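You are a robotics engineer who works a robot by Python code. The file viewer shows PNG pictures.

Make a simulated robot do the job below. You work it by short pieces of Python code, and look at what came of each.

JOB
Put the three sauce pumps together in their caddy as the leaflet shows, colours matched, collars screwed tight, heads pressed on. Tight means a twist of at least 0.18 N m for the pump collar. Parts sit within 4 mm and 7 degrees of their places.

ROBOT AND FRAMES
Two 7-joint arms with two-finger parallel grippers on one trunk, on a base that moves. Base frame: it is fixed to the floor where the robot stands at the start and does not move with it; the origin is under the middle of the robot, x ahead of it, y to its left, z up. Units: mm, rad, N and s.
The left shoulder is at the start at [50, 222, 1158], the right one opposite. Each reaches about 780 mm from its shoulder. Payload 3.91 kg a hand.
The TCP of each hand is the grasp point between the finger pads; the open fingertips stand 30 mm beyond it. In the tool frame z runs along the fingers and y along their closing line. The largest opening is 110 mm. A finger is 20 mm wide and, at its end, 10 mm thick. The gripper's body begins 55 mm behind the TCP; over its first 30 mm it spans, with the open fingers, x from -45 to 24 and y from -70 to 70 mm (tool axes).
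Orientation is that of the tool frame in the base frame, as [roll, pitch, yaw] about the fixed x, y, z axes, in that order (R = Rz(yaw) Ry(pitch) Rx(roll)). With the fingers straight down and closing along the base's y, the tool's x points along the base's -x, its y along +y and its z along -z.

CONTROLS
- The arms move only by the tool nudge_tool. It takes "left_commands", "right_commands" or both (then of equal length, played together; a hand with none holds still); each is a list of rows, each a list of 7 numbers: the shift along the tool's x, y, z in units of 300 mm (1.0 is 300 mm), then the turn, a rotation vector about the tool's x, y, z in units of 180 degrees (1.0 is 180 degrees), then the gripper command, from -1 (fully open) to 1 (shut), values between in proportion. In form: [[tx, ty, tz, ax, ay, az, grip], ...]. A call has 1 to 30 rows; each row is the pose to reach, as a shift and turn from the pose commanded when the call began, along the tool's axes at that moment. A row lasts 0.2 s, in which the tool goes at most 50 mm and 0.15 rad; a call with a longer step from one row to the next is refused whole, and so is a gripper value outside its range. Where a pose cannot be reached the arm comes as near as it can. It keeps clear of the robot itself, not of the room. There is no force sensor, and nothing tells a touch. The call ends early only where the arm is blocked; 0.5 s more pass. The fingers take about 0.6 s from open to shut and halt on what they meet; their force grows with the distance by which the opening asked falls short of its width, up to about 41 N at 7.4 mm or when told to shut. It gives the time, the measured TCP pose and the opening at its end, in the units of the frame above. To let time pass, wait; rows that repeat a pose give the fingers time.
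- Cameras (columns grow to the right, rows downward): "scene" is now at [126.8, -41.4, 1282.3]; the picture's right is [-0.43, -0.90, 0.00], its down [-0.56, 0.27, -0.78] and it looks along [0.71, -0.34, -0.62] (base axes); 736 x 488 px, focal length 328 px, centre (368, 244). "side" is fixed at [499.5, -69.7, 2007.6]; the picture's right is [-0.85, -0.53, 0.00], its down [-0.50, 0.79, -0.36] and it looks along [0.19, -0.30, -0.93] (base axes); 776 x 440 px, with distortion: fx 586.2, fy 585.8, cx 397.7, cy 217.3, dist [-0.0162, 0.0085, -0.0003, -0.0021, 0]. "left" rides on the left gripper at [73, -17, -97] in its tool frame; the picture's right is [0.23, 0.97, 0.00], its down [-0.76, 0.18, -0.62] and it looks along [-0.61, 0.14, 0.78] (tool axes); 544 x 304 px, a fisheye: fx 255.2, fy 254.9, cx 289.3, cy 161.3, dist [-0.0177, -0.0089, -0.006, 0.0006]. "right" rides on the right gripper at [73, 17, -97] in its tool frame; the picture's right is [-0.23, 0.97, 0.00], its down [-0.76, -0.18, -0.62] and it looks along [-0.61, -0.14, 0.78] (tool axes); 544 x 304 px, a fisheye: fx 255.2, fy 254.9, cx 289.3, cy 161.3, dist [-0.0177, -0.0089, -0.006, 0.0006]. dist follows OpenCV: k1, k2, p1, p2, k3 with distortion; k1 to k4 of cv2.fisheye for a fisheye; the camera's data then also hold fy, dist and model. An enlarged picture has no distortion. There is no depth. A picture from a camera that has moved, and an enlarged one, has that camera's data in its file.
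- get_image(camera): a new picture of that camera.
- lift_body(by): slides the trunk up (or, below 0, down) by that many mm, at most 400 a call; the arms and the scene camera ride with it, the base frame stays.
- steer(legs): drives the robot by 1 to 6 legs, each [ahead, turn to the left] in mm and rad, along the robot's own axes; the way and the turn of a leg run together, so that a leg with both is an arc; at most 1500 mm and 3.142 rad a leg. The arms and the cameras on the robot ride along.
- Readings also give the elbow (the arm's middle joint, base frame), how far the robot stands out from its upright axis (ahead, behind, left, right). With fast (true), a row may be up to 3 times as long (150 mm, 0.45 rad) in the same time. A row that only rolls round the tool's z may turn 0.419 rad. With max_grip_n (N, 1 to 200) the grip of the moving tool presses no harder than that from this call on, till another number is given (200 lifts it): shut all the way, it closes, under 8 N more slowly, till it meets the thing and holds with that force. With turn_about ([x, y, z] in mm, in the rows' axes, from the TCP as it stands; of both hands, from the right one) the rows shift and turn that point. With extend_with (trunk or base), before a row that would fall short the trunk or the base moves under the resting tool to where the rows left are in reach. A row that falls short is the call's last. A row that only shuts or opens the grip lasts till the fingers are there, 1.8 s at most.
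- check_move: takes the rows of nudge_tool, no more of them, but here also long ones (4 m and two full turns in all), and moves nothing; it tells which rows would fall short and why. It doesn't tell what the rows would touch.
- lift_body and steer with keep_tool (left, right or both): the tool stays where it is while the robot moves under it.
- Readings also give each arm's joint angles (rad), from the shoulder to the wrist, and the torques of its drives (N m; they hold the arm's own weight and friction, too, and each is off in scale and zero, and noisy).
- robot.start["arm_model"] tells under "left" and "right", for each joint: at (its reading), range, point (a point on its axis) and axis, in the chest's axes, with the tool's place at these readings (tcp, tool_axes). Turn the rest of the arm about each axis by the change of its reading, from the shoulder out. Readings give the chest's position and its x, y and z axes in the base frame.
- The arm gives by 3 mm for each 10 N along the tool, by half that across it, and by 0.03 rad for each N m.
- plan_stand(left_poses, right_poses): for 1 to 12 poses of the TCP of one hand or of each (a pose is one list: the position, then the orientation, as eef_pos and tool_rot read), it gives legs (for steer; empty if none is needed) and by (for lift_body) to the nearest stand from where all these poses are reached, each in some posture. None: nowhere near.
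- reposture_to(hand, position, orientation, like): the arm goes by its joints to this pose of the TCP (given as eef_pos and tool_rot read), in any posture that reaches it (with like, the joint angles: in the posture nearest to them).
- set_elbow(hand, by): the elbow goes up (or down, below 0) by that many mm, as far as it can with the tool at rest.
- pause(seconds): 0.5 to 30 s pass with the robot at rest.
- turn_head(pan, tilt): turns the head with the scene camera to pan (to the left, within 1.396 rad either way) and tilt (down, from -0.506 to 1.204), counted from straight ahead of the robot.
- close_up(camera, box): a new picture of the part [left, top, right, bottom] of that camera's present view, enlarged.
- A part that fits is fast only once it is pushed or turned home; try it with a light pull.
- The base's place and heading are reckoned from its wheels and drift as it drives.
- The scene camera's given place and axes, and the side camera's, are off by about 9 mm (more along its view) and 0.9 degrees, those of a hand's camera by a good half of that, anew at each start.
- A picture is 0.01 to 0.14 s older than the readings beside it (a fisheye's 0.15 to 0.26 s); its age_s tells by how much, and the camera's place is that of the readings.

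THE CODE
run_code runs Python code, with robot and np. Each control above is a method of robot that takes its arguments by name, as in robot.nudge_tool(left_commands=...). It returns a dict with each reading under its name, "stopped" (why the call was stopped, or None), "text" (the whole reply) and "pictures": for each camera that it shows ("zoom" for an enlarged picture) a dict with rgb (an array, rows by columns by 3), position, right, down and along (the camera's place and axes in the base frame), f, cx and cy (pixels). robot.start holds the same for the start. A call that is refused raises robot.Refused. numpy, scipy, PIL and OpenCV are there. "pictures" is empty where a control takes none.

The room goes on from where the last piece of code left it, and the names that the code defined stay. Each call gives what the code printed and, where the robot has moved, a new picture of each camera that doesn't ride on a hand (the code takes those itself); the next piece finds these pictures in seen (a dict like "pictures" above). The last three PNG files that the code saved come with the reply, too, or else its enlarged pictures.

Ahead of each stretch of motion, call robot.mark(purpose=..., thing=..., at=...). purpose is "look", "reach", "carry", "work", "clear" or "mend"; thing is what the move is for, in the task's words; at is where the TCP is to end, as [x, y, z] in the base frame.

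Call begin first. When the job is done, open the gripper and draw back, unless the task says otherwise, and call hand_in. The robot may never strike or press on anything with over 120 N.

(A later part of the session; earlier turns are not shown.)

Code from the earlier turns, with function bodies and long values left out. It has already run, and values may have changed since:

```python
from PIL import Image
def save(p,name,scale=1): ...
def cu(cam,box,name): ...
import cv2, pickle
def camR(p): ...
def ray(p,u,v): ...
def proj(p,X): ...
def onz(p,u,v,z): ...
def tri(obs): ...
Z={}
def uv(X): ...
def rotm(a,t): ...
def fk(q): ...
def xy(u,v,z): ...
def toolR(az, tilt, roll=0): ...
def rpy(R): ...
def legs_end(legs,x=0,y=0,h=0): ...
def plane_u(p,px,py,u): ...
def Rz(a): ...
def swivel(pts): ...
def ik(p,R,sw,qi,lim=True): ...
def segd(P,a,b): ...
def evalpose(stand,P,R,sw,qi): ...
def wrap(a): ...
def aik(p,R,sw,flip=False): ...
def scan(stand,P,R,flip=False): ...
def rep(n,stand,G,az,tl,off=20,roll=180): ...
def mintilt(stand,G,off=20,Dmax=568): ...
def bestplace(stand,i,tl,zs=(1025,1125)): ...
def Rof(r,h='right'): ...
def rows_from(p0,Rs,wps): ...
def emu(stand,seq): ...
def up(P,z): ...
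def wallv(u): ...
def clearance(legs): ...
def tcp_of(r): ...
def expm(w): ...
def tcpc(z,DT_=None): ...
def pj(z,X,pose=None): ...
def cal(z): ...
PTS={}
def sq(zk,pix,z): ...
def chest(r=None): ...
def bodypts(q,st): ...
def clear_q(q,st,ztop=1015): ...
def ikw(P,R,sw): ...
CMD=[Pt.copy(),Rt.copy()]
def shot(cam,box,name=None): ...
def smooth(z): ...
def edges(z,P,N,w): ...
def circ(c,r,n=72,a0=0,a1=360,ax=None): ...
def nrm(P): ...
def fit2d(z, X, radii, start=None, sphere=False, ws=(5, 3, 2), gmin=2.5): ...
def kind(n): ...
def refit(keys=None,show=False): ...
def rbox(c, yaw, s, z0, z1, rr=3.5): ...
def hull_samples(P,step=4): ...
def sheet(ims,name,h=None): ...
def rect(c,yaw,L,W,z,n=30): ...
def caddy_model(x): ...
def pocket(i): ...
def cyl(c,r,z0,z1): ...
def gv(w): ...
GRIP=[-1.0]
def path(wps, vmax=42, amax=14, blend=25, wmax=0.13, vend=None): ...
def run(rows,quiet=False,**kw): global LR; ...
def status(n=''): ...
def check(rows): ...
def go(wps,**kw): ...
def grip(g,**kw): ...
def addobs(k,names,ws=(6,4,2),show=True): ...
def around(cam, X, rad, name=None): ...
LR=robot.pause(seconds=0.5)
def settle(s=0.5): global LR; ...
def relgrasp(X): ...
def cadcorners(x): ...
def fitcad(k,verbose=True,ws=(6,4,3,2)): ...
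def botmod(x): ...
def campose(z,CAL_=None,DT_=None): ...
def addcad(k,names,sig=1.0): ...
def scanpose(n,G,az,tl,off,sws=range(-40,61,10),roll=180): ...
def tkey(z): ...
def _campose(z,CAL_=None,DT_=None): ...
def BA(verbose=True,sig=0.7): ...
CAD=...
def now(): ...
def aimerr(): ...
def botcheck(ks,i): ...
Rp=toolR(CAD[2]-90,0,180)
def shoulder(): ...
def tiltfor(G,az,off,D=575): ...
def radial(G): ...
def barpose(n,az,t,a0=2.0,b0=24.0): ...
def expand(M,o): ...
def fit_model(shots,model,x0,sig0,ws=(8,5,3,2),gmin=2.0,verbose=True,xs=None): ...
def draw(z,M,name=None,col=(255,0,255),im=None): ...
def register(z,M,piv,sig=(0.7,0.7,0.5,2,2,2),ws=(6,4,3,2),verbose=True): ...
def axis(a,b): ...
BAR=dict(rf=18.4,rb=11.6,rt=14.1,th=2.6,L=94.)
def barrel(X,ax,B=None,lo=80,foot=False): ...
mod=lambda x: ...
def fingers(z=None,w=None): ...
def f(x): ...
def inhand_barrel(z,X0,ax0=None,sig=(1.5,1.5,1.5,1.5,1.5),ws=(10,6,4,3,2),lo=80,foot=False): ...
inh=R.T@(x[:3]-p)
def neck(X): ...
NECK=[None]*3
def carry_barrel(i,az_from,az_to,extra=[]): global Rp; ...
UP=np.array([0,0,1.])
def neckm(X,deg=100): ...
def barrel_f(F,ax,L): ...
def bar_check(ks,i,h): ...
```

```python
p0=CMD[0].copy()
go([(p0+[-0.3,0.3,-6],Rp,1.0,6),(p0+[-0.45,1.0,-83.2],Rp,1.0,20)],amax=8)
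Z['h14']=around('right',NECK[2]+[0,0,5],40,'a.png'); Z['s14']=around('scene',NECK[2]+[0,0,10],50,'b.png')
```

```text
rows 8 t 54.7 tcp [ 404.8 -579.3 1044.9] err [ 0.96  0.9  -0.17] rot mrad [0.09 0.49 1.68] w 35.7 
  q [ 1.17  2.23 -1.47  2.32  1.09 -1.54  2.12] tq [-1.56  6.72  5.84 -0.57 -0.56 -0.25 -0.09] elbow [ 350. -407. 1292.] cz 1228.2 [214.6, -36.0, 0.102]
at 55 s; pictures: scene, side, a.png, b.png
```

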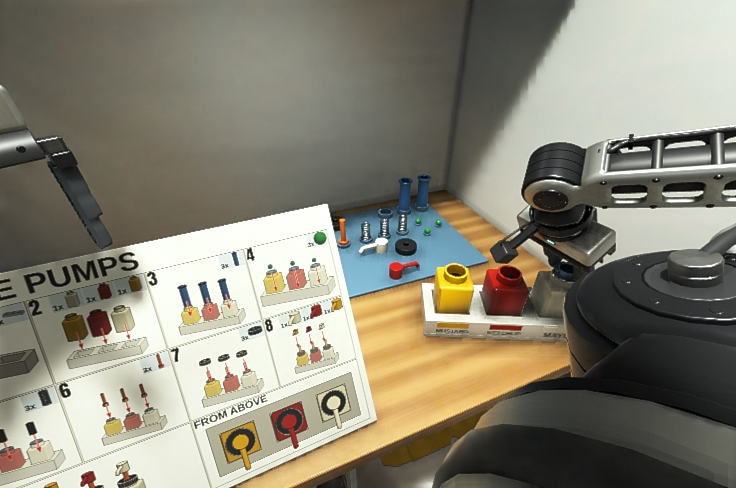

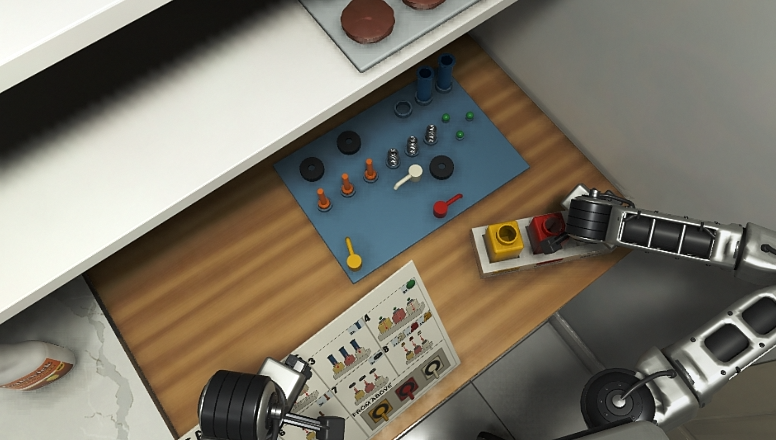

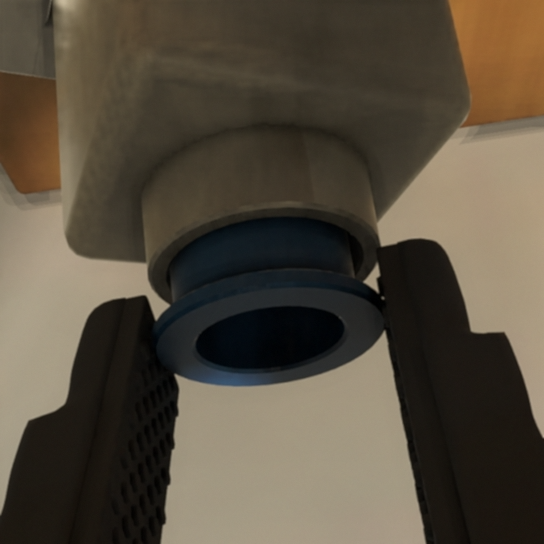

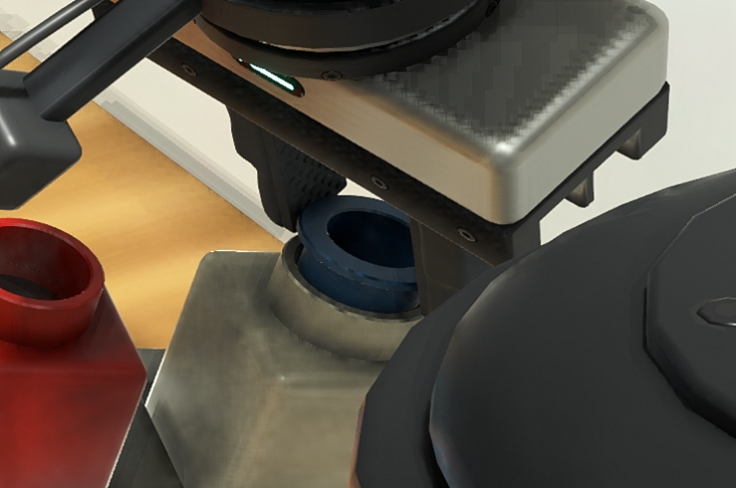

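```python
robot.mark(purpose='clear',thing='first barrel',at=[float(a) for a in CMD[0]+[0,0,45]])
grip(gv(46),quiet=True)
Z['h15']=around('right',NECK[2]+[0,0,5],40,'a.png')
Tb,Rb=barpose('bar2',-38,38)
robot.mark(purpose='reach',thing='second barrel',at=[float(a) for a in Tb])
p0=CMD[0].copy()
go([(p0+[0,0,50],Rp,gv(46)),(Tb-55*Rb[:,2]+[0,0,8],Rb,gv(46)),(Tb-22*Rb[:,2],Rb,gv(43),15)],blend=30)
settle()
def bar_pre(k,n):
    Z[k]=around('right',PTS[n]+[0,0,-15],45); best=None
    x=fit_model([Z[k]],lambda x:barrel(x[:3],axis(x[3],x[4])),[*(PTS[n]+[0.7,-0.3,1.2]),0,0],[1,1,1.2,.3,.3],ws=(8,5,3,2))
    print('seen - map',x[:3]-PTS[n]); draw(Z[k],barrel(x[:3],axis(x[3],x[4]))+fingers(),'b.png'); return x[:3]
Xs=bar_pre('h16','bar2')
Z['d16']=around('side',NECK[2],50,'c.png')
```

```text
rows 16 t 59.2 tcp [ 810.9 -674.  1036.1] err [ 0.11  2.06 -1.25] rot mrad [ 2.99 -2.05  0.46] w 43.2 
  q [ 1.23  1.13 -1.11  0.76  1.1  -0.96  0.44] tq [14.02  7.8   5.23  2.38 -0.41  0.61 -0.03] elbow [ 612. -278. 1186.] cz 1227.4 [214.6, -36.0, 0.102]
rows - t 59.7 tcp [ 810.8 -673.8 1036.1] err [ 0.01  2.26 -1.25] rot mrad [ 1.75 -1.08  1.23] w 43.2 
  q [ 1.23  1.13 -1.11  0.76  1.1  -0.96  0.45] tq [14.4   8.04  5.23  1.91 -0.29  0.66 -0.07] elbow [ 612. -278. 1186.] cz 1227.4 [214.6, -36.0, 0.102]
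fit [ 832.72 -691.45 1002.95    0.09   -0.04] +- [0.34 0.33 0.21 0.16 0.16] inl 0.55
seen - map [0.86 1.08 1.68]
at 60 s; pictures: scene, side, a.png, b.png, c.png
```

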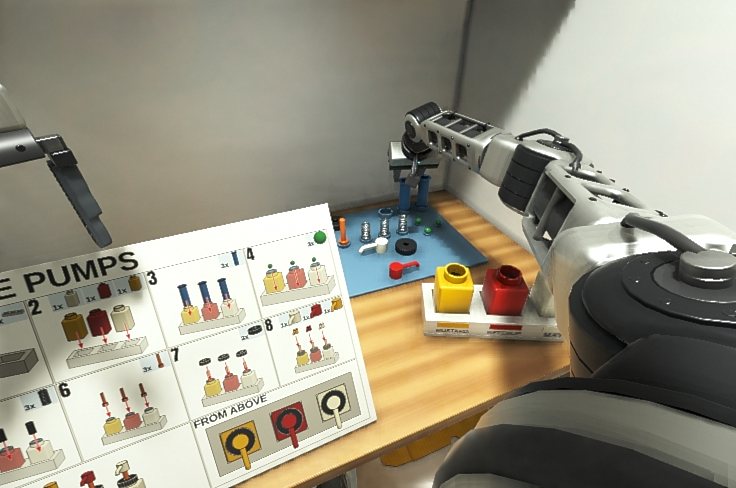

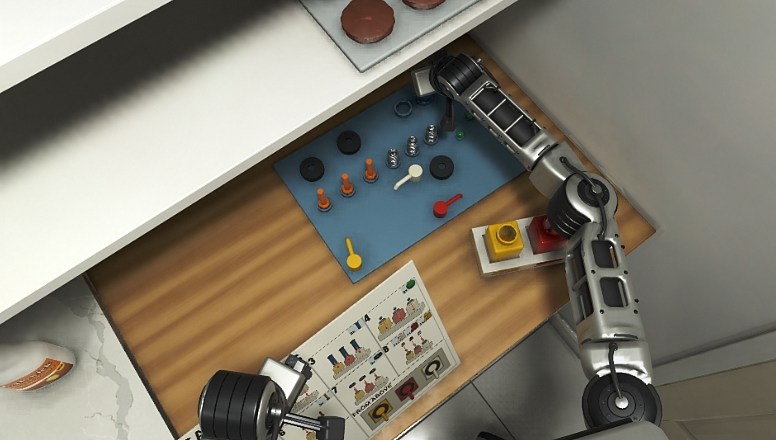

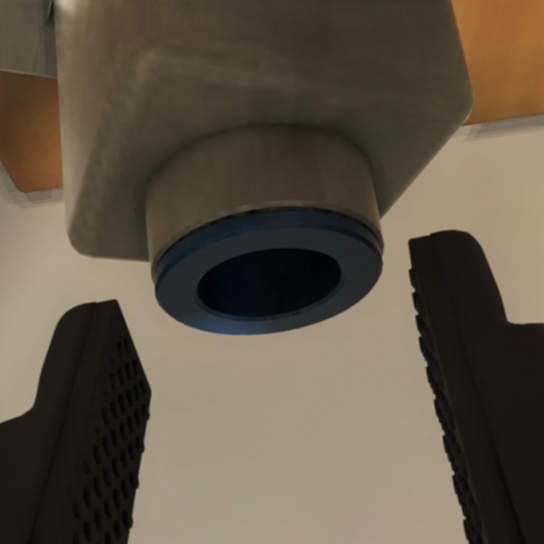

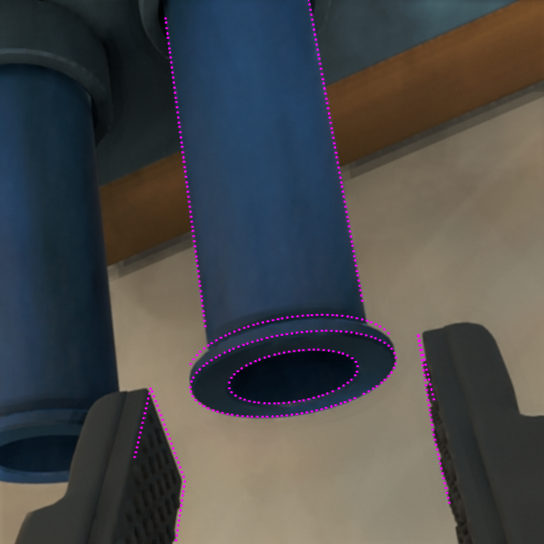

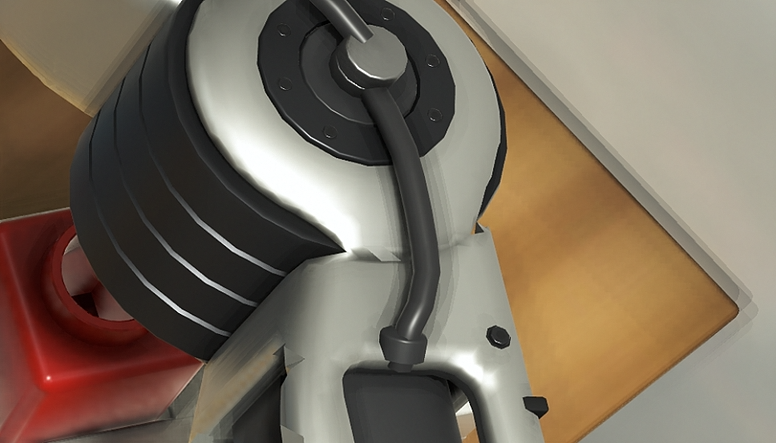

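```python
def goto_rel(X,want,g,v=10):
    p,R=now(); d=X-(p+R@np.array(want,float)); go([(CMD[0]+d,CMD[1],g,v)],amax=8,quiet=True)
def bar_grab(k,Xs):
    global inh
    goto_rel(Xs,(1.5,0,22.3),gv(43)); grip(1.0,max_grip_n=18)
    Z[k]=around('right',Xs+[0,0,-15],45); x=inhand_barrel(Z[k],Xs,ws=(8,6,4,3,2)); p,R=tcpc(Z[k]); inh=R.T@(x[:3]-p)
    draw(Z[k],barrel(x[:3],axis(x[3],x[4]))+fingers(),'b.png')
    assert 34<LR['right_grip_width']<37.5 and np.linalg.norm(inh-[1.5,0,22.3])<2.5
bar_grab('h17',Xs)
rows,t=carry_barrel(1,-38,35)
if 'every' in t:
    run(rows); settle()
    Z['h18']=around('right',NECK[1]+[0,0,45],65); Z['s18']=around('scene',NECK[1]+[0,0,40],65); Z['d18']=around('side',NECK[1]+[0,0,40],60)
    x=bar_check(['h18','s18','d18'],1,6+aimerr()[2])
```

```text
rows 1 t 61.8 tcp [ 822.3 -685.7 1022.9] err [-0.49  0.33  0.19] rot mrad [ 1.75 -1.08  1.23] w 35.2 
  q [ 1.27  1.02 -1.09  0.53  1.12 -0.9   0.3 ] tq [15.57  6.64  3.83  2.22 -0.19  0.71 -0.08] elbow [ 627. -251. 1184.] cz 1227.4 [214.6, -36.0, 0.102]
fit [ 831.43 -692.58 1002.91   -0.15   -0.6 ] +- [0.34 0.33 0.19 0.19 0.21] inl 0.59
top in hand [ 3.3   0.14 22.79] lean [-0.15 -0.6 ]
every row is in reach 18
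rows 18 t 65.9 tcp [ 456.9 -539.2 1132.3] err [ 1.72 -0.29  0.4 ] rot mrad [-2.38 -0.16 -4.87] w 35.1 
  q [ 1.6   2.4  -1.39  1.94  2.16 -1.38 -0.96] tq [-3.62  1.07  7.3  -0.47  0.66  0.38 -0.1 ] elbow [ 287. -405. 1225.] cz 1227.8 [214.6, -36.0, 0.102]
rows - t 66.4 tcp [ 456.7 -539.4 1132.3] err [ 1.52 -0.49  0.4 ] rot mrad [-1.73  0.29 -5.25] w 35.1 
  q [ 1.6   2.4  -1.39  1.94  2.16 -1.38 -0.96] tq [-4.41  0.39  7.58 -0.2   0.67  0.47 -0.06] elbow [ 287. -405. 1225.] cz 1227.8 [214.6, -36.0, 0.102]
right registered [-2.45  0.23 -0.83  0.   -0.01 -0.  ]
scene registered [ 0.22 -0.64 -0.    0.01 -0.05 -0.  ]
side registered [ 0.05 -0.26  0.07  0.    0.02  0.  ]
fit [ 464.27 -531.42 1016.88    0.52   -0.33] +- [0.1  0.12 0.07 0.09 0.1 ] inl 0.39
foot - neck [-0.19  0.82  5.47] lean [ 0.52 -0.33] top - neck [ 0.65  0.29 99.36]
at 66 s; pictures: scene, side, b.png
```

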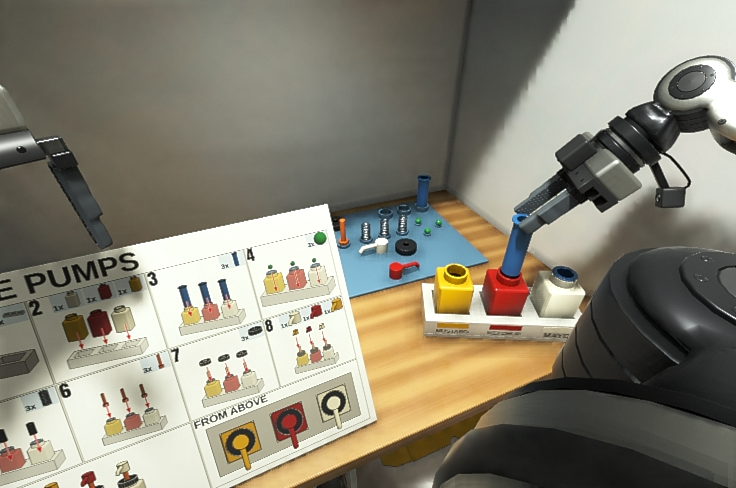

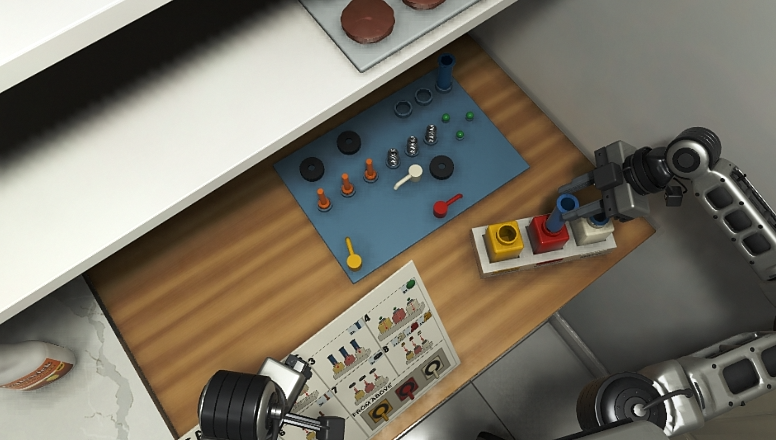

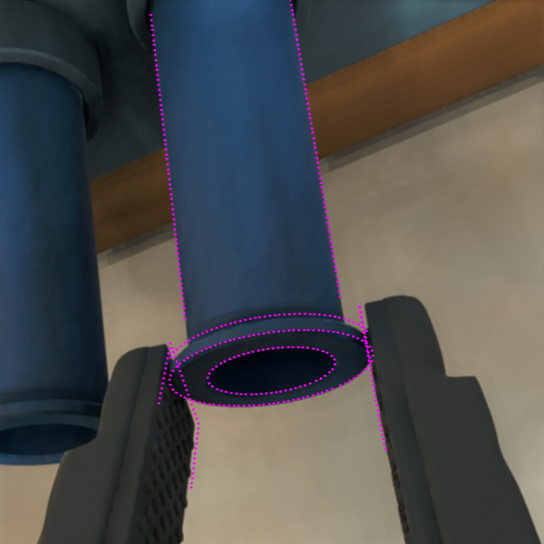

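View /workdir/runs/start0/a.png

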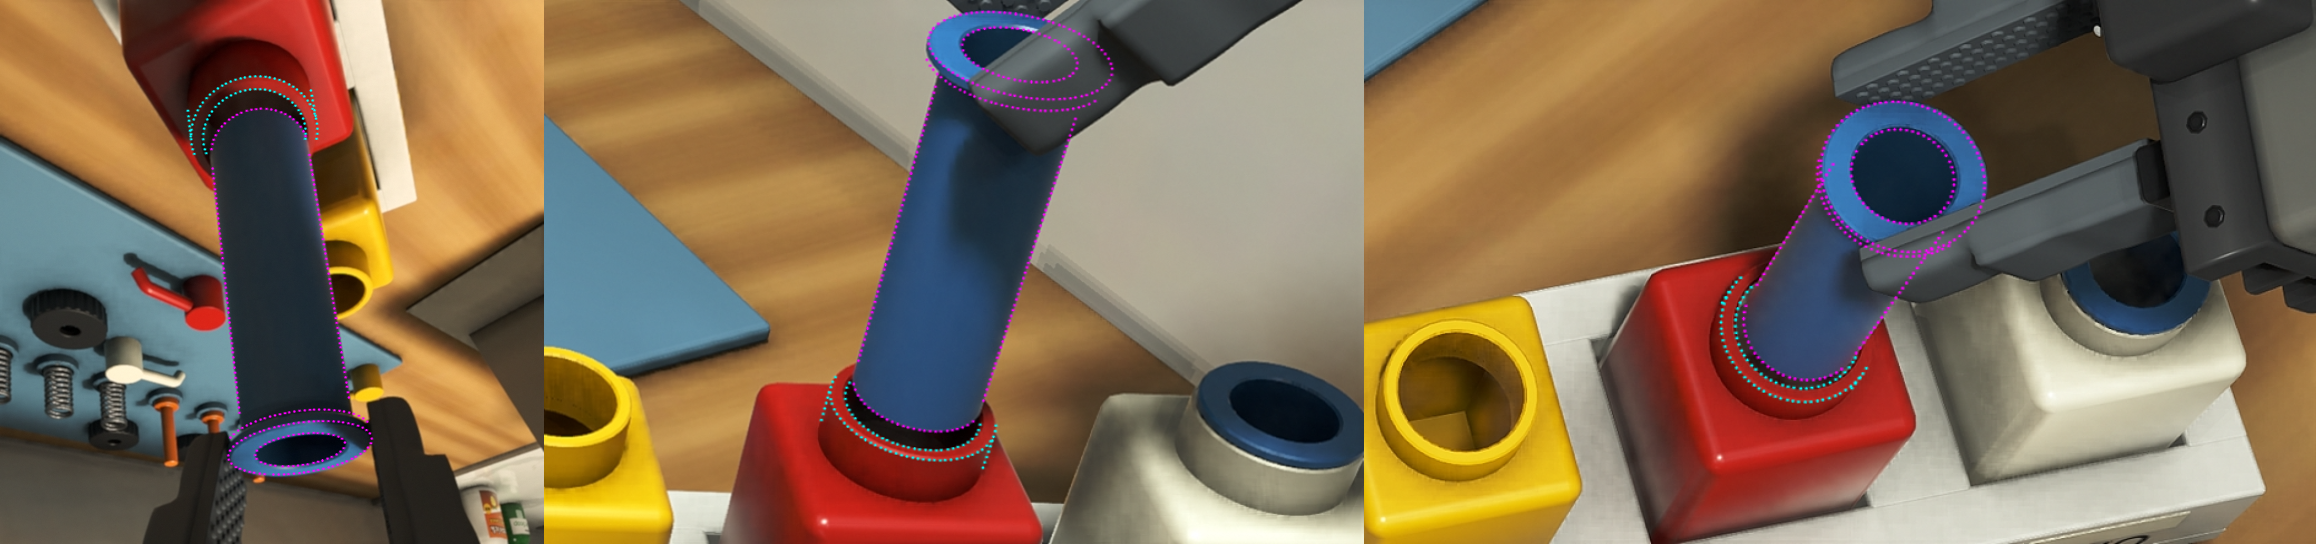

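```python
def sheet(ims,name,h=None):
    h=h or max(i.shape[0] for i in ims); W=sum(i.shape[1]*h/i.shape[0] for i in ims); h=int(h*min(1,1500/W))
    Image.fromarray(np.hstack([cv2.resize(i,(int(i.shape[1]*h/i.shape[0]),h),interpolation=cv2.INTER_AREA) for i in ims])).save(name)
def bar_insert(x,i,tilt):
    t=np.radians(tilt); low=(29.5-inh[2])*np.cos(t)+(9.5-inh[0])*np.sin(t)
    f=x[:3]-NECK[i]; top=f+axis(x[3],x[4])*BAR['L']; p0=CMD[0].copy(); print('low',low)
    go([(p0+[-f[0],-f[1],-(f[2]-2.5)],Rp,1.0,5),(p0+[-f[0],-f[1],-f[2]-5],Rp,1.0,6),(p0+[-top[0],-top[1],-(top[2]-low-1.2)],Rp,1.0,20)],amax=8,blend=2)
bar_insert(x,1,38)
Z['h19']=around('right',NECK[1]+[0,0,5],40); Z['s19']=around('scene',NECK[1]+[0,0,10],50)
sheet([Z['h19']['rgb'],Z['s19']['rgb']],'a.png',400)
```

```text
low 9.104740903782305
rows 8 t 68.4 tcp [ 454.9 -539.5 1042.5] err [ 0.38 -0.3  -0.35] rot mrad [-1.73  0.29 -5.25] w 35.1 
  q [ 1.68  2.43 -1.7   1.95  2.05 -1.2  -1.09] tq [-3.55 -0.76  7.44  0.8   0.68  0.36 -0.1 ] elbow [ 282. -402. 1200.] cz 1224.8 [214.6, -36.0, 0.102]
at 68 s; pictures: scene, side, a.png
```

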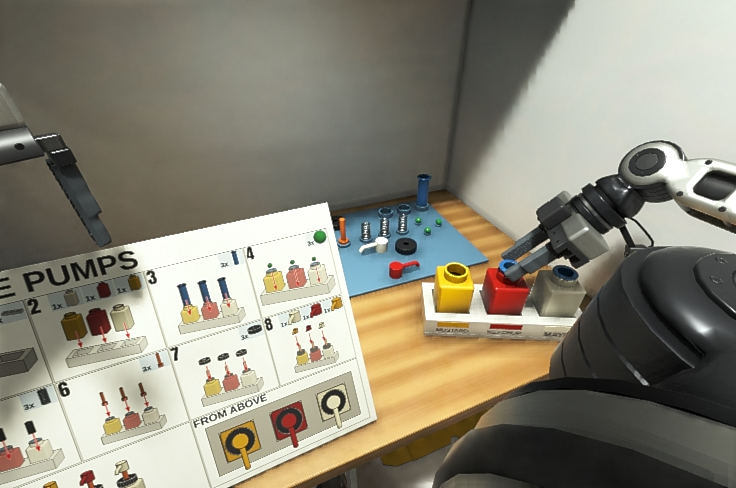

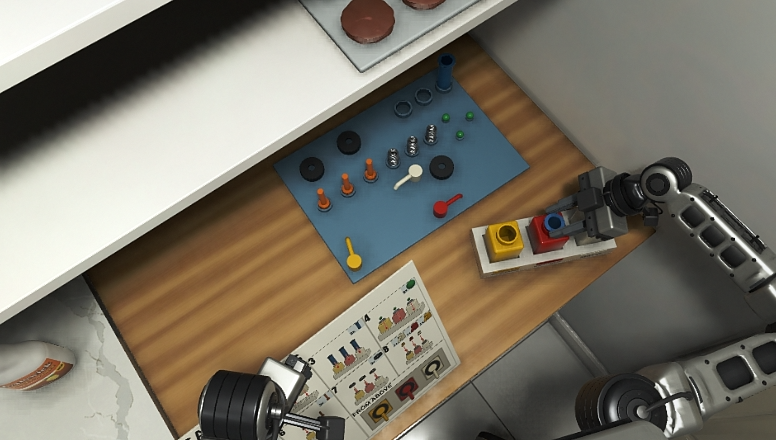

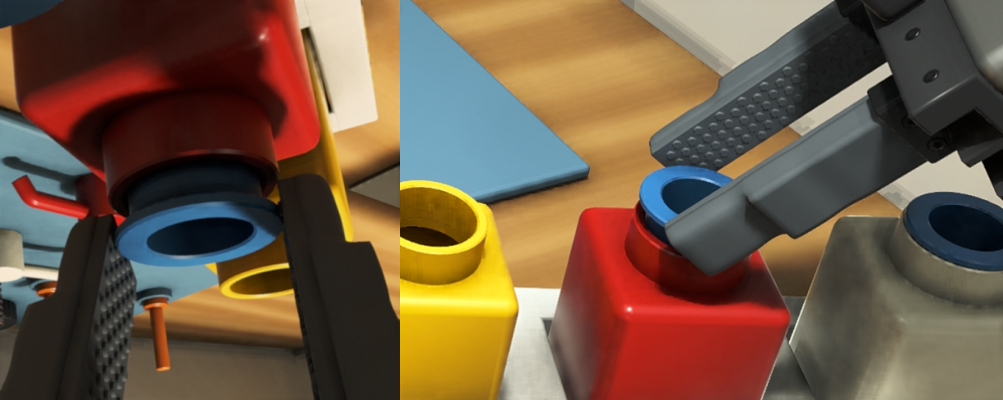

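```python
robot.mark(purpose='clear',thing='second barrel',at=[float(a) for a in CMD[0]+[0,0,45]])
grip(gv(46),quiet=True)
Z['h20']=around('right',NECK[1]+[0,0,5],40,'a.png')
Tb,Rb=barpose('bar3',-43,44)
robot.mark(purpose='reach',thing='third barrel',at=[float(a) for a in Tb])
p0=CMD[0].copy()
go([(p0+[0,0,55],Rp,gv(46)),(Tb-60*Rb[:,2]+[0,0,8],Rb,gv(46)),(Tb-22*Rb[:,2],Rb,gv(43),15)],blend=30)
settle()
Xs=bar_pre('h21','bar3')
```

```text
rows 17 t 73.1 tcp [ 789.6 -721.3 1034.5] err [ 1.25 -0.01  0.15] rot mrad [-2.45  2.22 -5.29] w 44.2 
  q [ 1.36  1.22 -1.47  0.76  1.19 -0.77  0.58] tq [13.84  5.86  5.54 -0.16 -0.32  0.61 -0.09] elbow [ 599. -297. 1204.] cz 1227.1 [214.6, -36.0, 0.102]
rows - t 73.6 tcp [ 789.4 -721.5 1034.7] err [ 1.05 -0.21  0.35] rot mrad [-2.45  2.22 -5.29] w 47.1 
  q [ 1.36  1.22 -1.47  0.76  1.19 -0.77  0.58] tq [13.4   5.57  5.38 -0.1  -0.36  0.7  -0.08] elbow [ 599. -297. 1204.] cz 1227.1 [214.6, -36.0, 0.102]
fit [ 811.75 -741.92 1003.32    0.08   -0.05] +- [0.37 0.41 0.18 0.15 0.18] inl 0.46
seen - map [1.08 0.18 2.04]
at 74 s; pictures: scene, side, a.png, b.png
```

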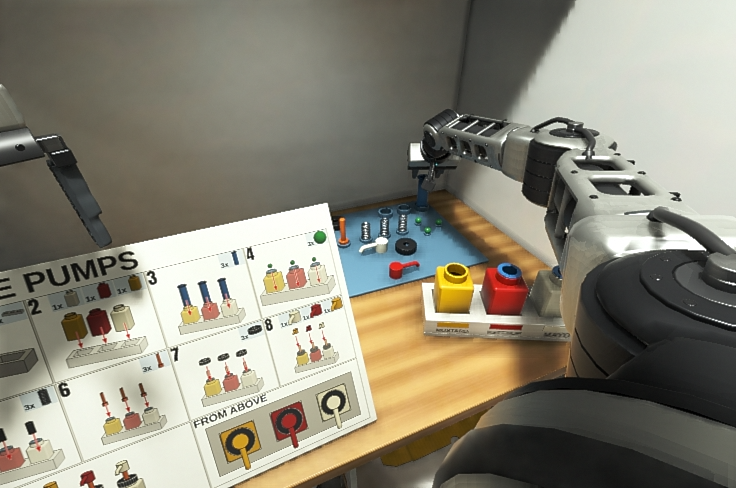

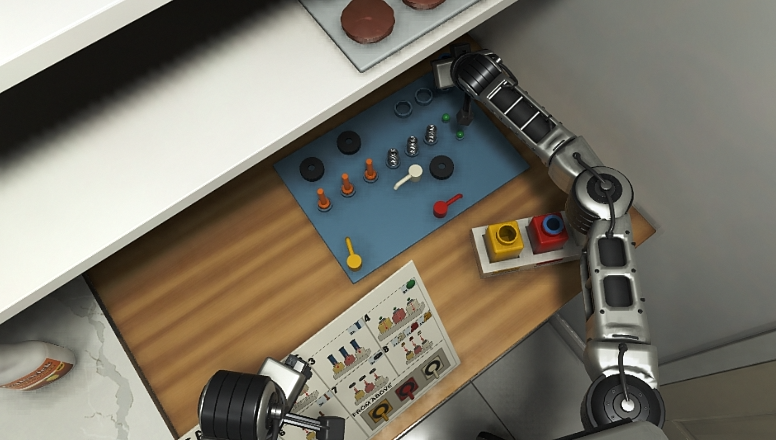

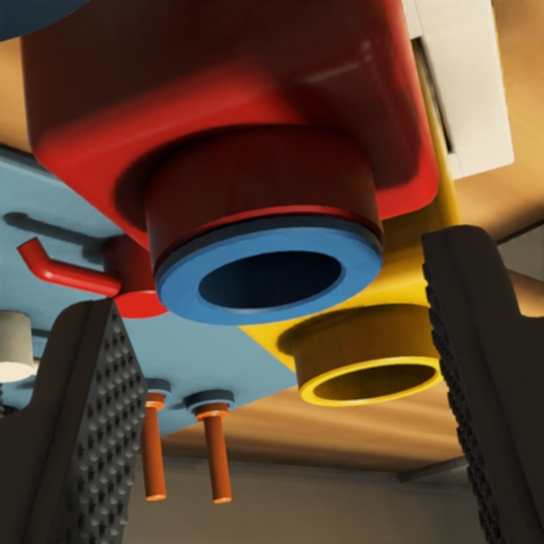

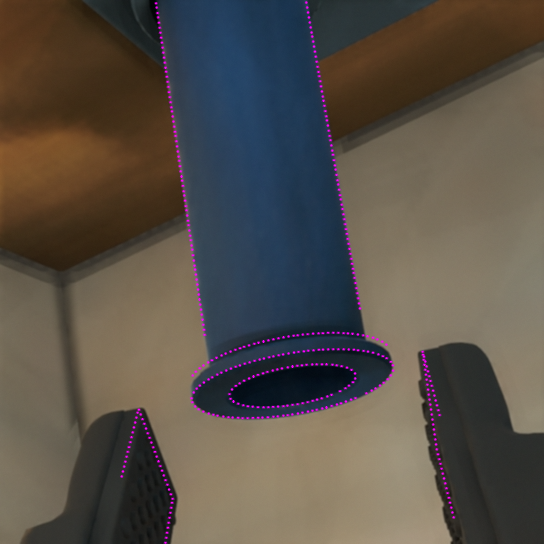

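```python
_path=path
def path(wps,**kw):
    # the grip changes in one step, at the start of the stretch that asks for it
    rows=_path([(w[0],w[1],float(i+1))+tuple(w[3:]) for i,w in enumerate(wps)],**kw) if False else None
    g0=GRIP[0]; GRIP[0]=0.0
    try: rows=_path([(w[0],w[1],float(i+1))+tuple(w[3:]) for i,w in enumerate(wps)],**kw)
    finally: GRIP[0]=g0
    return [(p,R,wps[min(max(int(np.ceil(g-1e-6))-1,0),len(wps)-1)][2]) for p,R,g in rows]
bar_grab('h22',Xs)
rows,t=carry_barrel(0,-43,33)
if 'every' in t:
    run(rows); settle()
    Z['h23']=around('right',NECK[0]+[0,0,45],65); Z['s23']=around('scene',NECK[0]+[0,0,40],65); Z['d23']=around('side',NECK[0]+[0,0,40],60)
    x=bar_check(['h23','s23','d23'],0,5.5+aimerr()[2])
```

```text
rows 1 t 75.7 tcp [ 799.8 -730.  1021. ] err [-0.45  1.79  0.95] rot mrad [ 0.11 -1.55 -3.99] w 35.6 
  q [ 1.33  1.11 -1.44  0.54  1.29 -0.71  0.43] tq [13.74  6.16  4.16  0.27 -0.19  0.85 -0.08] elbow [ 617. -270. 1192.] cz 1227.1 [214.6, -36.0, 0.102]
fit [ 811.47 -740.89 1003.32    0.69   -1.22] +- [0.37 0.43 0.15 0.21 0.22] inl 0.50
top in hand [ 0.82  0.04 23.81] lean [ 0.69 -1.22]
every row is in reach 19
rows 19 t 79.8 tcp [ 512.9 -482.3 1130.2] err [-0.68 -0.26  0.27] rot mrad [ 1.54 -0.26  3.74] w 35.6 
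  q [ 1.79  2.31 -1.5   2.1   2.05 -1.25 -0.7 ] tq [-2.12 -1.62  7.41 -0.01  0.45  0.71 -0.04] elbow [ 320. -411. 1185.] cz 1227.3 [214.6, -36.0, 0.102]
rows - t 80.3 tcp [ 512.9 -482.5 1130.1] err [-0.68 -0.46  0.17] rot mrad [ 1.53 -0.26  0.74] w 35.6 
  q [ 1.79  2.31 -1.5   2.1   2.05 -1.24 -0.7 ] tq [-2.37 -2.43  7.11  0.52  0.57  0.69 -0.05] elbow [ 320. -411. 1185.] cz 1227.3 [214.6, -36.0, 0.102]
right registered [ 0.19 -0.31  0.    0.02  0.01 -0.  ]
scene registered [ 0.29 -0.32 -0.16 -0.    0.    0.  ]
side registered [ 0.02 -0.03  0.03 -0.   -0.01 -0.  ]
fit [ 526.51 -473.4  1018.03    0.33   -0.35] +- [0.11 0.11 0.07 0.09 0.09] inl 0.44
foot - neck [-0.42 -0.07  6.3 ] lean [ 0.33 -0.35] top - neck [  0.12  -0.64 100.19]
at 80 s; pictures: scene, side, b.png, a.png
```

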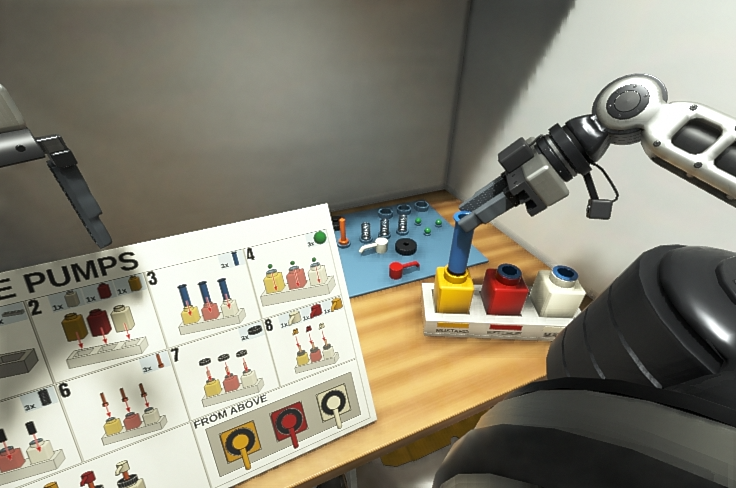

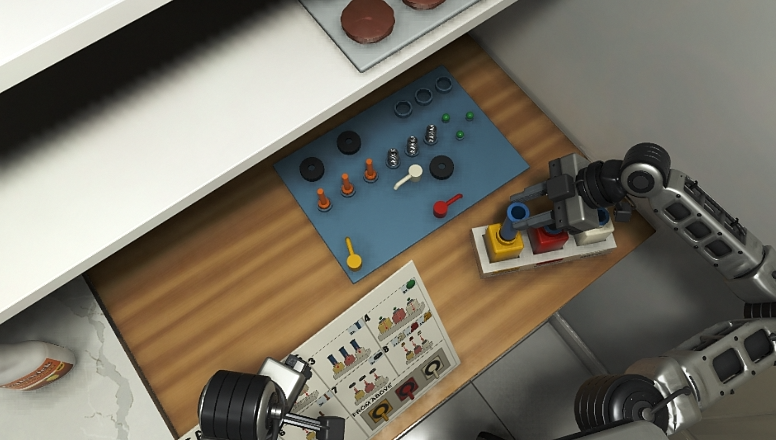

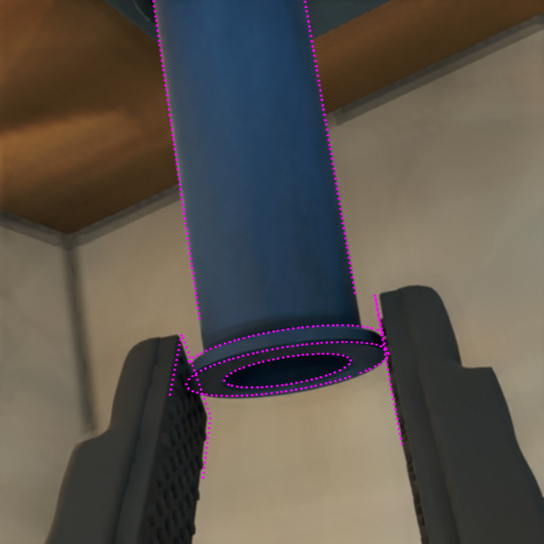

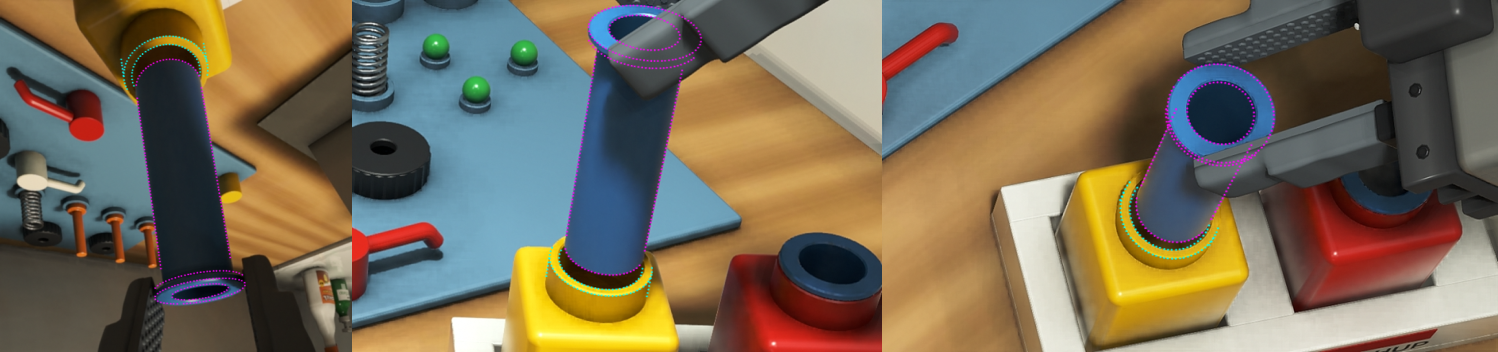

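```python
bar_insert(x,0,44)
Z['h24']=around('right',NECK[0]+[0,0,5],40)
Z['s24']=around('scene',PTS['ballC']+[15,0,10],40,'b.png'); Z['d24']=around('side',PTS['ballC']+[25,20,10],60,'c.png')
save(Z['h24'],'a.png')
```

```text
low 10.120810592922048
rows 8 t 82.2 tcp [ 513.2 -482.4 1041.2] err [-0.26 -1.    0.14] rot mrad [ 1.53 -0.26  0.74] w 35.6 
  q [ 1.84  2.36 -1.83  2.09  1.93 -1.06 -0.86] tq [-2.25 -3.7   7.6   1.79  0.6   0.62 -0.05] elbow [ 306. -404. 1170.] cz 1229.4 [214.6, -36.0, 0.102]
at 82 s; pictures: scene, side, b.png, c.png, a.png
```

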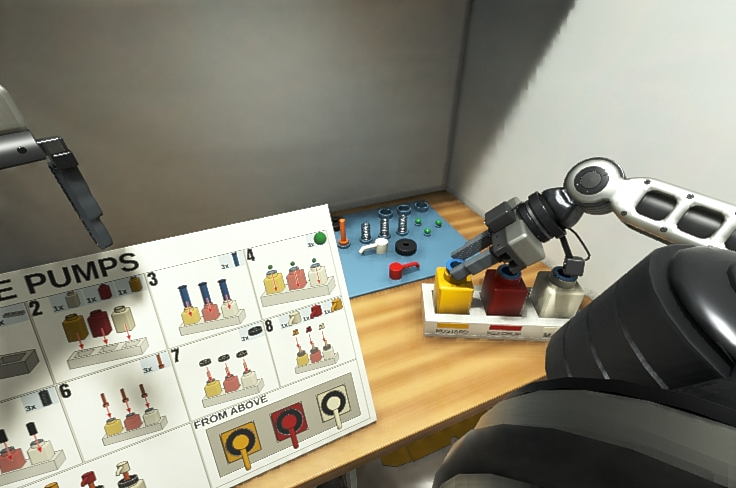

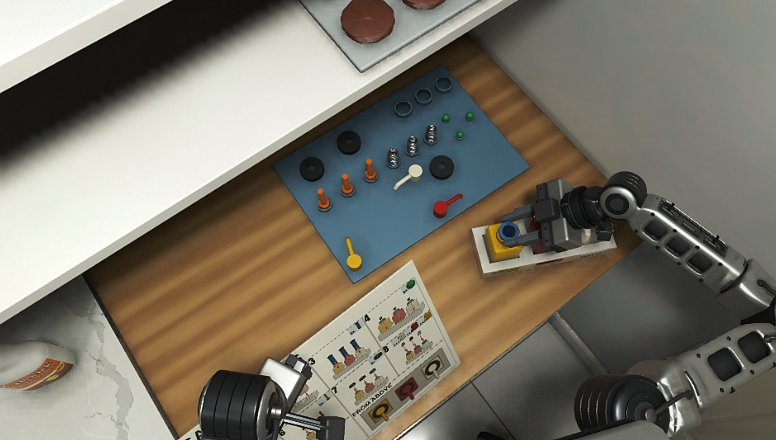

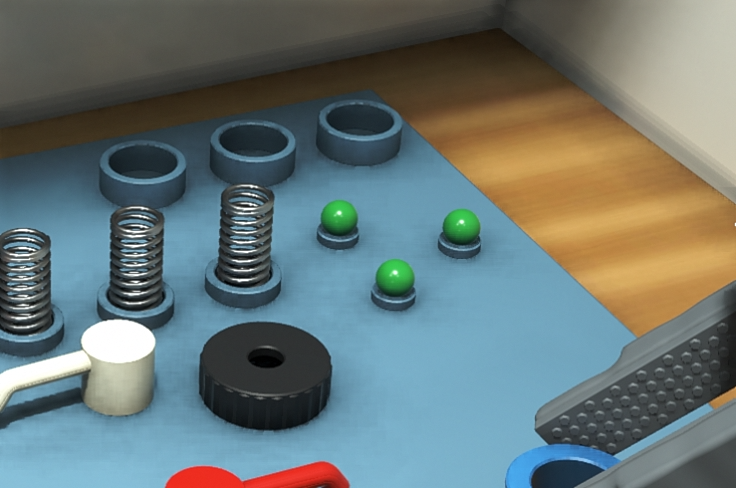

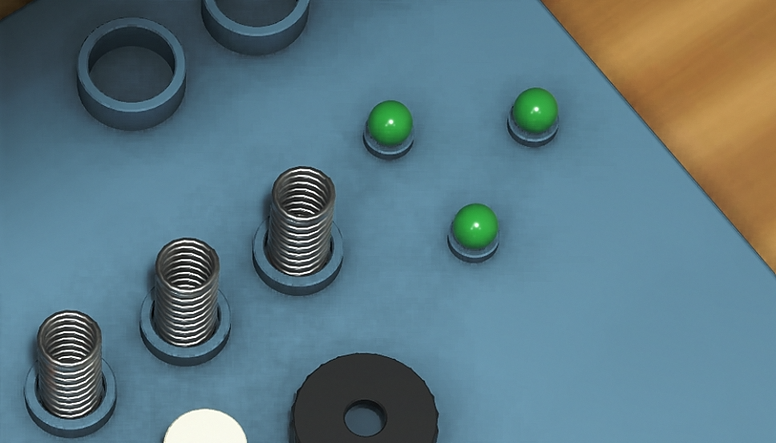

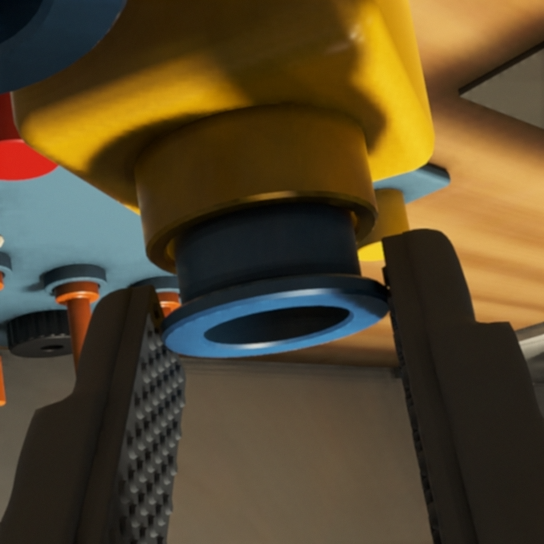

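```python
robot.mark(purpose='clear',thing='third barrel',at=[float(a) for a in CMD[0]+[0,0,45]])
grip(gv(46),quiet=True)
Z['h25']=around('right',NECK[0]+[0,0,5],40,'a.png')
def flange(X,deg=None): return [('curve',circ(X,18.3)),('curve',circ(X,11.5))]
mod=lambda x:[('sph',PTS['ballC']+x[:3],7.9),('arc',np.r_[PTS['ballC'][:2]+x[:2],x[3]],UP,x[4],1,100),('arc',np.r_[PTS['ballC'][:2]+x[:2],x[5]],UP,x[4],1,70)]
print(fit_model([Z['s24'],Z['d24']],mod,[0,0,0,911,8.8,906.5],[.5,.5,.5,1,.5,1],ws=(4,3,2)))
WB=(3,0,25.5)
def prepose(X,az,t,want,roll=180):
    R=toolR(az,t,roll); return X-R@np.array(want,float),R
Tb,Rb=prepose(PTS['ballC'],-42,8,WB)
robot.mark(purpose='reach',thing='first ball',at=[float(a) for a in Tb])
p0=CMD[0].copy()
go([(p0+[0,0,50],Rp,gv(46)),(Tb+[-25,22,135],Rb,gv(27)),(Tb-18*Rb[:,2],Rb,gv(27),30)],blend=35)
settle()
def ball_see(k,X,name='b.png',sig=(1,1,1)):
    Z[k]=around('right',X,25); x=fit_model([Z[k]],lambda x:[('sph',x,7.9)],X,sig,ws=(16,10,6,3,2)); p,R=tcpc(Z[k])
    print('seen - guess',x-X,'in hand',R.T@(x-p)); draw(Z[k],[('sph',x,7.9)]+fingers(),name); return x
Xs=ball_see('h26',PTS['ballC'])
```

```text
fit [ -0.1    0.35   0.47 911.72   8.9  907.75] +- [0.13 0.2  0.3  0.3  0.19 0.34] inl 0.65
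[ -0.1    0.35   0.47 911.72   8.9  907.75]
rows 19 t 87.2 tcp [ 716.4 -650.4  961.3] err [0.16 0.5  0.66] rot mrad [ 1.66 -2.    0.81] w 26.3 
  q [ 1.28  1.17 -1.42  0.67  1.55 -1.28  0.34] tq [13.12  7.31  4.55  0.34 -0.12  0.3  -0.03] elbow [ 606. -286. 1195.] cz 1229.0 [214.6, -36.0, 0.102]
rows - t 87.7 tcp [ 716.4 -650.4  961.1] err [0.16 0.5  0.46] rot mrad [ 0.19 -0.67  0.53] w 26.3 
  q [ 1.28  1.17 -1.42  0.67  1.55 -1.28  0.34] tq [13.57  5.86  4.59 -0.14 -0.08  0.17 -0.07] elbow [ 606. -286. 1195.] cz 1229.0 [214.6, -36.0, 0.102]
fit [ 719.53 -652.6   918.44] +- [0.22 0.28 0.48] inl 0.75
seen - guess [1.   0.36 1.3 ] in hand [ 2.19  0.43 42.77]
at 88 s; pictures: scene, side, a.png, b.png
```

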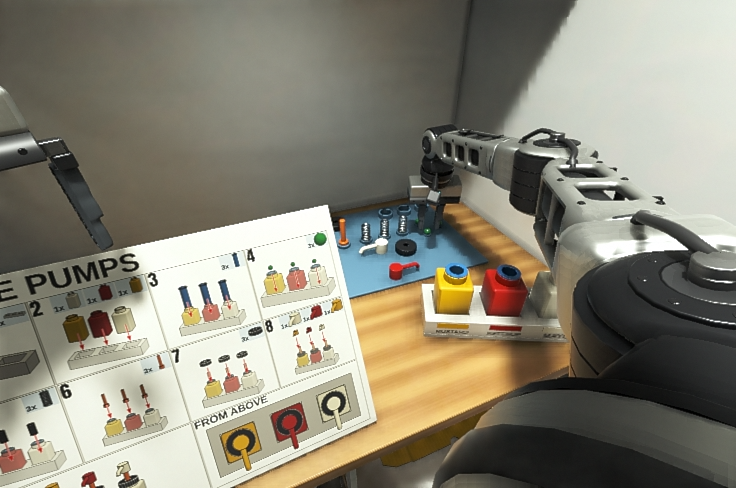

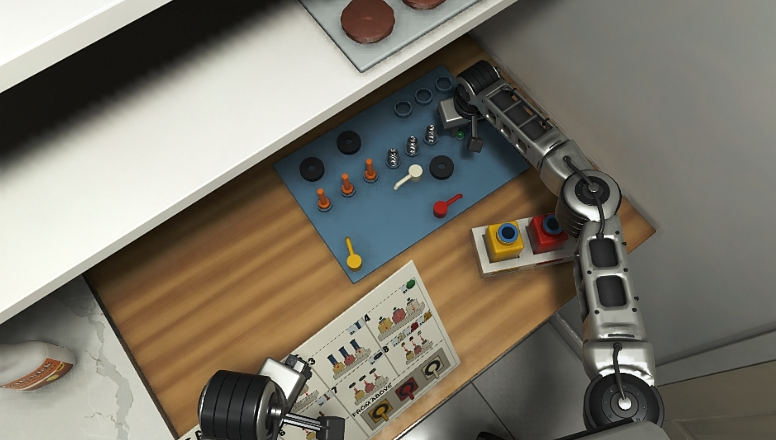

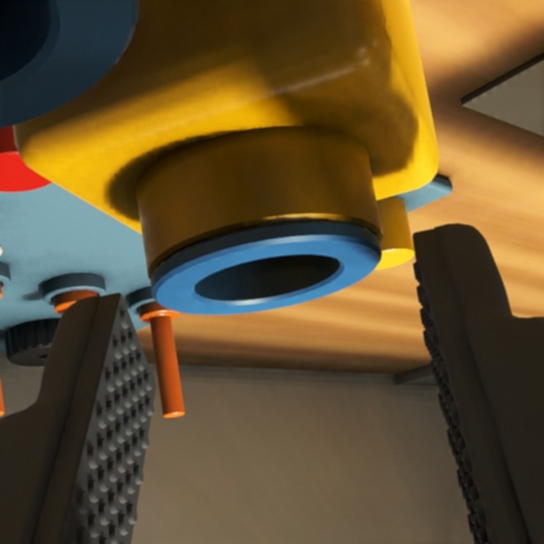

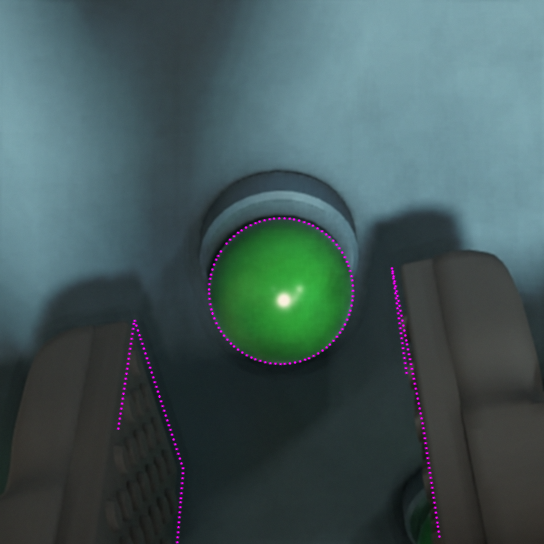

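```python
Z['d26']=around('side',NECK[0]*0.5+NECK[1]*0.5,70); Z['s26']=around('scene',NECK[0]*0.5+NECK[1]*0.5,60)
register(Z['s26'],caddy_model(CAD),pocket(0))
FL=[None]*3
FL[0]=fit_model([Z['d26'],Z['s26']],flange,NECK[0]+[0,0,2.8],[1.5,1.5,1],ws=(6,4,3,2))
FL[1]=fit_model([Z['d26'],Z['s26']],flange,NECK[1]+[0,0,2.8],[1.5,1.5,1],ws=(6,4,3,2))
FL[2]=fit_model([Z['d18'],Z['s18']],flange,NECK[2]+[0,0,2.8],[1.5,1.5,1],ws=(6,4,3,2))
def ball_grab(k,Xs,want):
    global inh
    goto_rel(Xs,want,gv(27)); grip(1.0,max_grip_n=12)
    x=ball_see(k,Xs,'b.png',sig=(1.5,1.5,1.5)); p,R=tcpc(Z[k]); inh=R.T@(x-p)
    assert 13<LR['right_grip_width']<16.6 and inh[2]<27.5
def ball_carry(i,az=-42):
    global Rp
    Rp=toolR(az,0,180); tp=FL[i]+[0,0,29.5-inh[2]+3]-Rp@inh; p0=CMD[0].copy(); d=tp-p0; d[2]=0; d/=np.linalg.norm(d)
    robot.mark(purpose='carry',thing='ball',at=[float(a) for a in tp])
    go([(p0+[0,0,70],CMD[1],1.0,35),(np.r_[(p0+130*d)[:2],tp[2]+22],Rp,1.0),(tp+[0,0,20],Rp,1.0),(tp,Rp,1.0,12)],blend=30)
    settle()
def ball_check(k,i):
    p,R=now(); Z[k]=around('right',FL[i],35); register(Z[k],[('arc',FL[i],UP,18.3,1,70),('arc',FL[i],UP,11.5,1,80),('cyl',NECK[i]-[0,0,2],NECK[i]-[0,0,12],18.8)],FL[i],sig=(1.5,1.5,1,1,1,1),ws=(12,8,5,3,2))
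    g=p+R@inh+Z[k]['corr'][:3]; x=fit_model([Z[k]],lambda x:[('sph',x,7.9)],g,[.5,.5,.5],ws=(6,3,2)); print('ball - mouth',x-FL[i])
    draw(Z[k],[('sph',x,7.9)],'a.png',im=draw(Z[k],flange(FL[i]),col=(0,255,255))); return x-FL[i]
ball_grab('h27',Xs,(1.5,0,25.3))
ball_carry(2); d=ball_check('h28',2)
```

```text
scene registered [ 0.17 -0.18  0.44 -0.71  0.64  0.03]
fit [ 526.3  -473.34 1015.2 ] +- [0.11 0.19 0.2 ] inl 0.55
fit [ 465.69 -531.26 1014.92] +- [0.1  0.21 0.21] inl 0.54
fit [ 401.86 -590.23 1014.93] +- [0.1  0.27 0.21] inl 0.48
rows 1 t 89.8 tcp [ 718.  -651.1  943.1] err [ 0.16  0.64 -0.14] rot mrad [ 0.19 -0.67  0.53] w 14.7 
  q [ 1.24  1.13 -1.42  0.61  1.56 -1.24  0.31] tq [13.65  7.66  4.06  0.34 -0.03  0.15 -0.04] elbow [ 613. -275. 1188.] cz 1229.0 [214.6, -36.0, 0.102]
fit [ 719.06 -651.91  918.66] +- [0.22 0.28 0.42] inl 0.69
seen - guess [-0.47  0.7   0.22] in hand [ 2.09  0.1  24.39]
rows 14 t 93.1 tcp [ 403.  -591.1 1048.8] err [-0.35  0.6   1.37] rot mrad [-3.27  0.25  1.44] w 14.7 
  q [ 1.55  2.3  -1.53  1.96  1.59 -1.59  0.5 ] tq [-3.6   0.71  7.57 -0.21  0.   -0.04 -0.08] elbow [ 314. -413. 1230.] cz 1227.1 [214.6, -36.0, 0.102]
rows - t 93.6 tcp [ 403.1 -591.  1048.8] err [-0.25  0.7   1.37] rot mrad [-4.01  0.91  1.44] w 14.7 
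  q [ 1.55  2.3  -1.53  1.96  1.59 -1.59  0.5 ] tq [-2.94  1.77  7.39  0.1  -0.01  0.02 -0.07] elbow [ 317. -414. 1231.] cz 1227.1 [214.6, -36.0, 0.102]
right registered [ 0.49 -0.24 -0.56 -0.   -0.04  0.  ]
fit [ 402.12 -589.88 1023.98] +- [0.15 0.21 0.37] inl 0.57
ball - mouth [0.27 0.36 9.05]
at 94 s; pictures: scene, side, b.png, a.png
```

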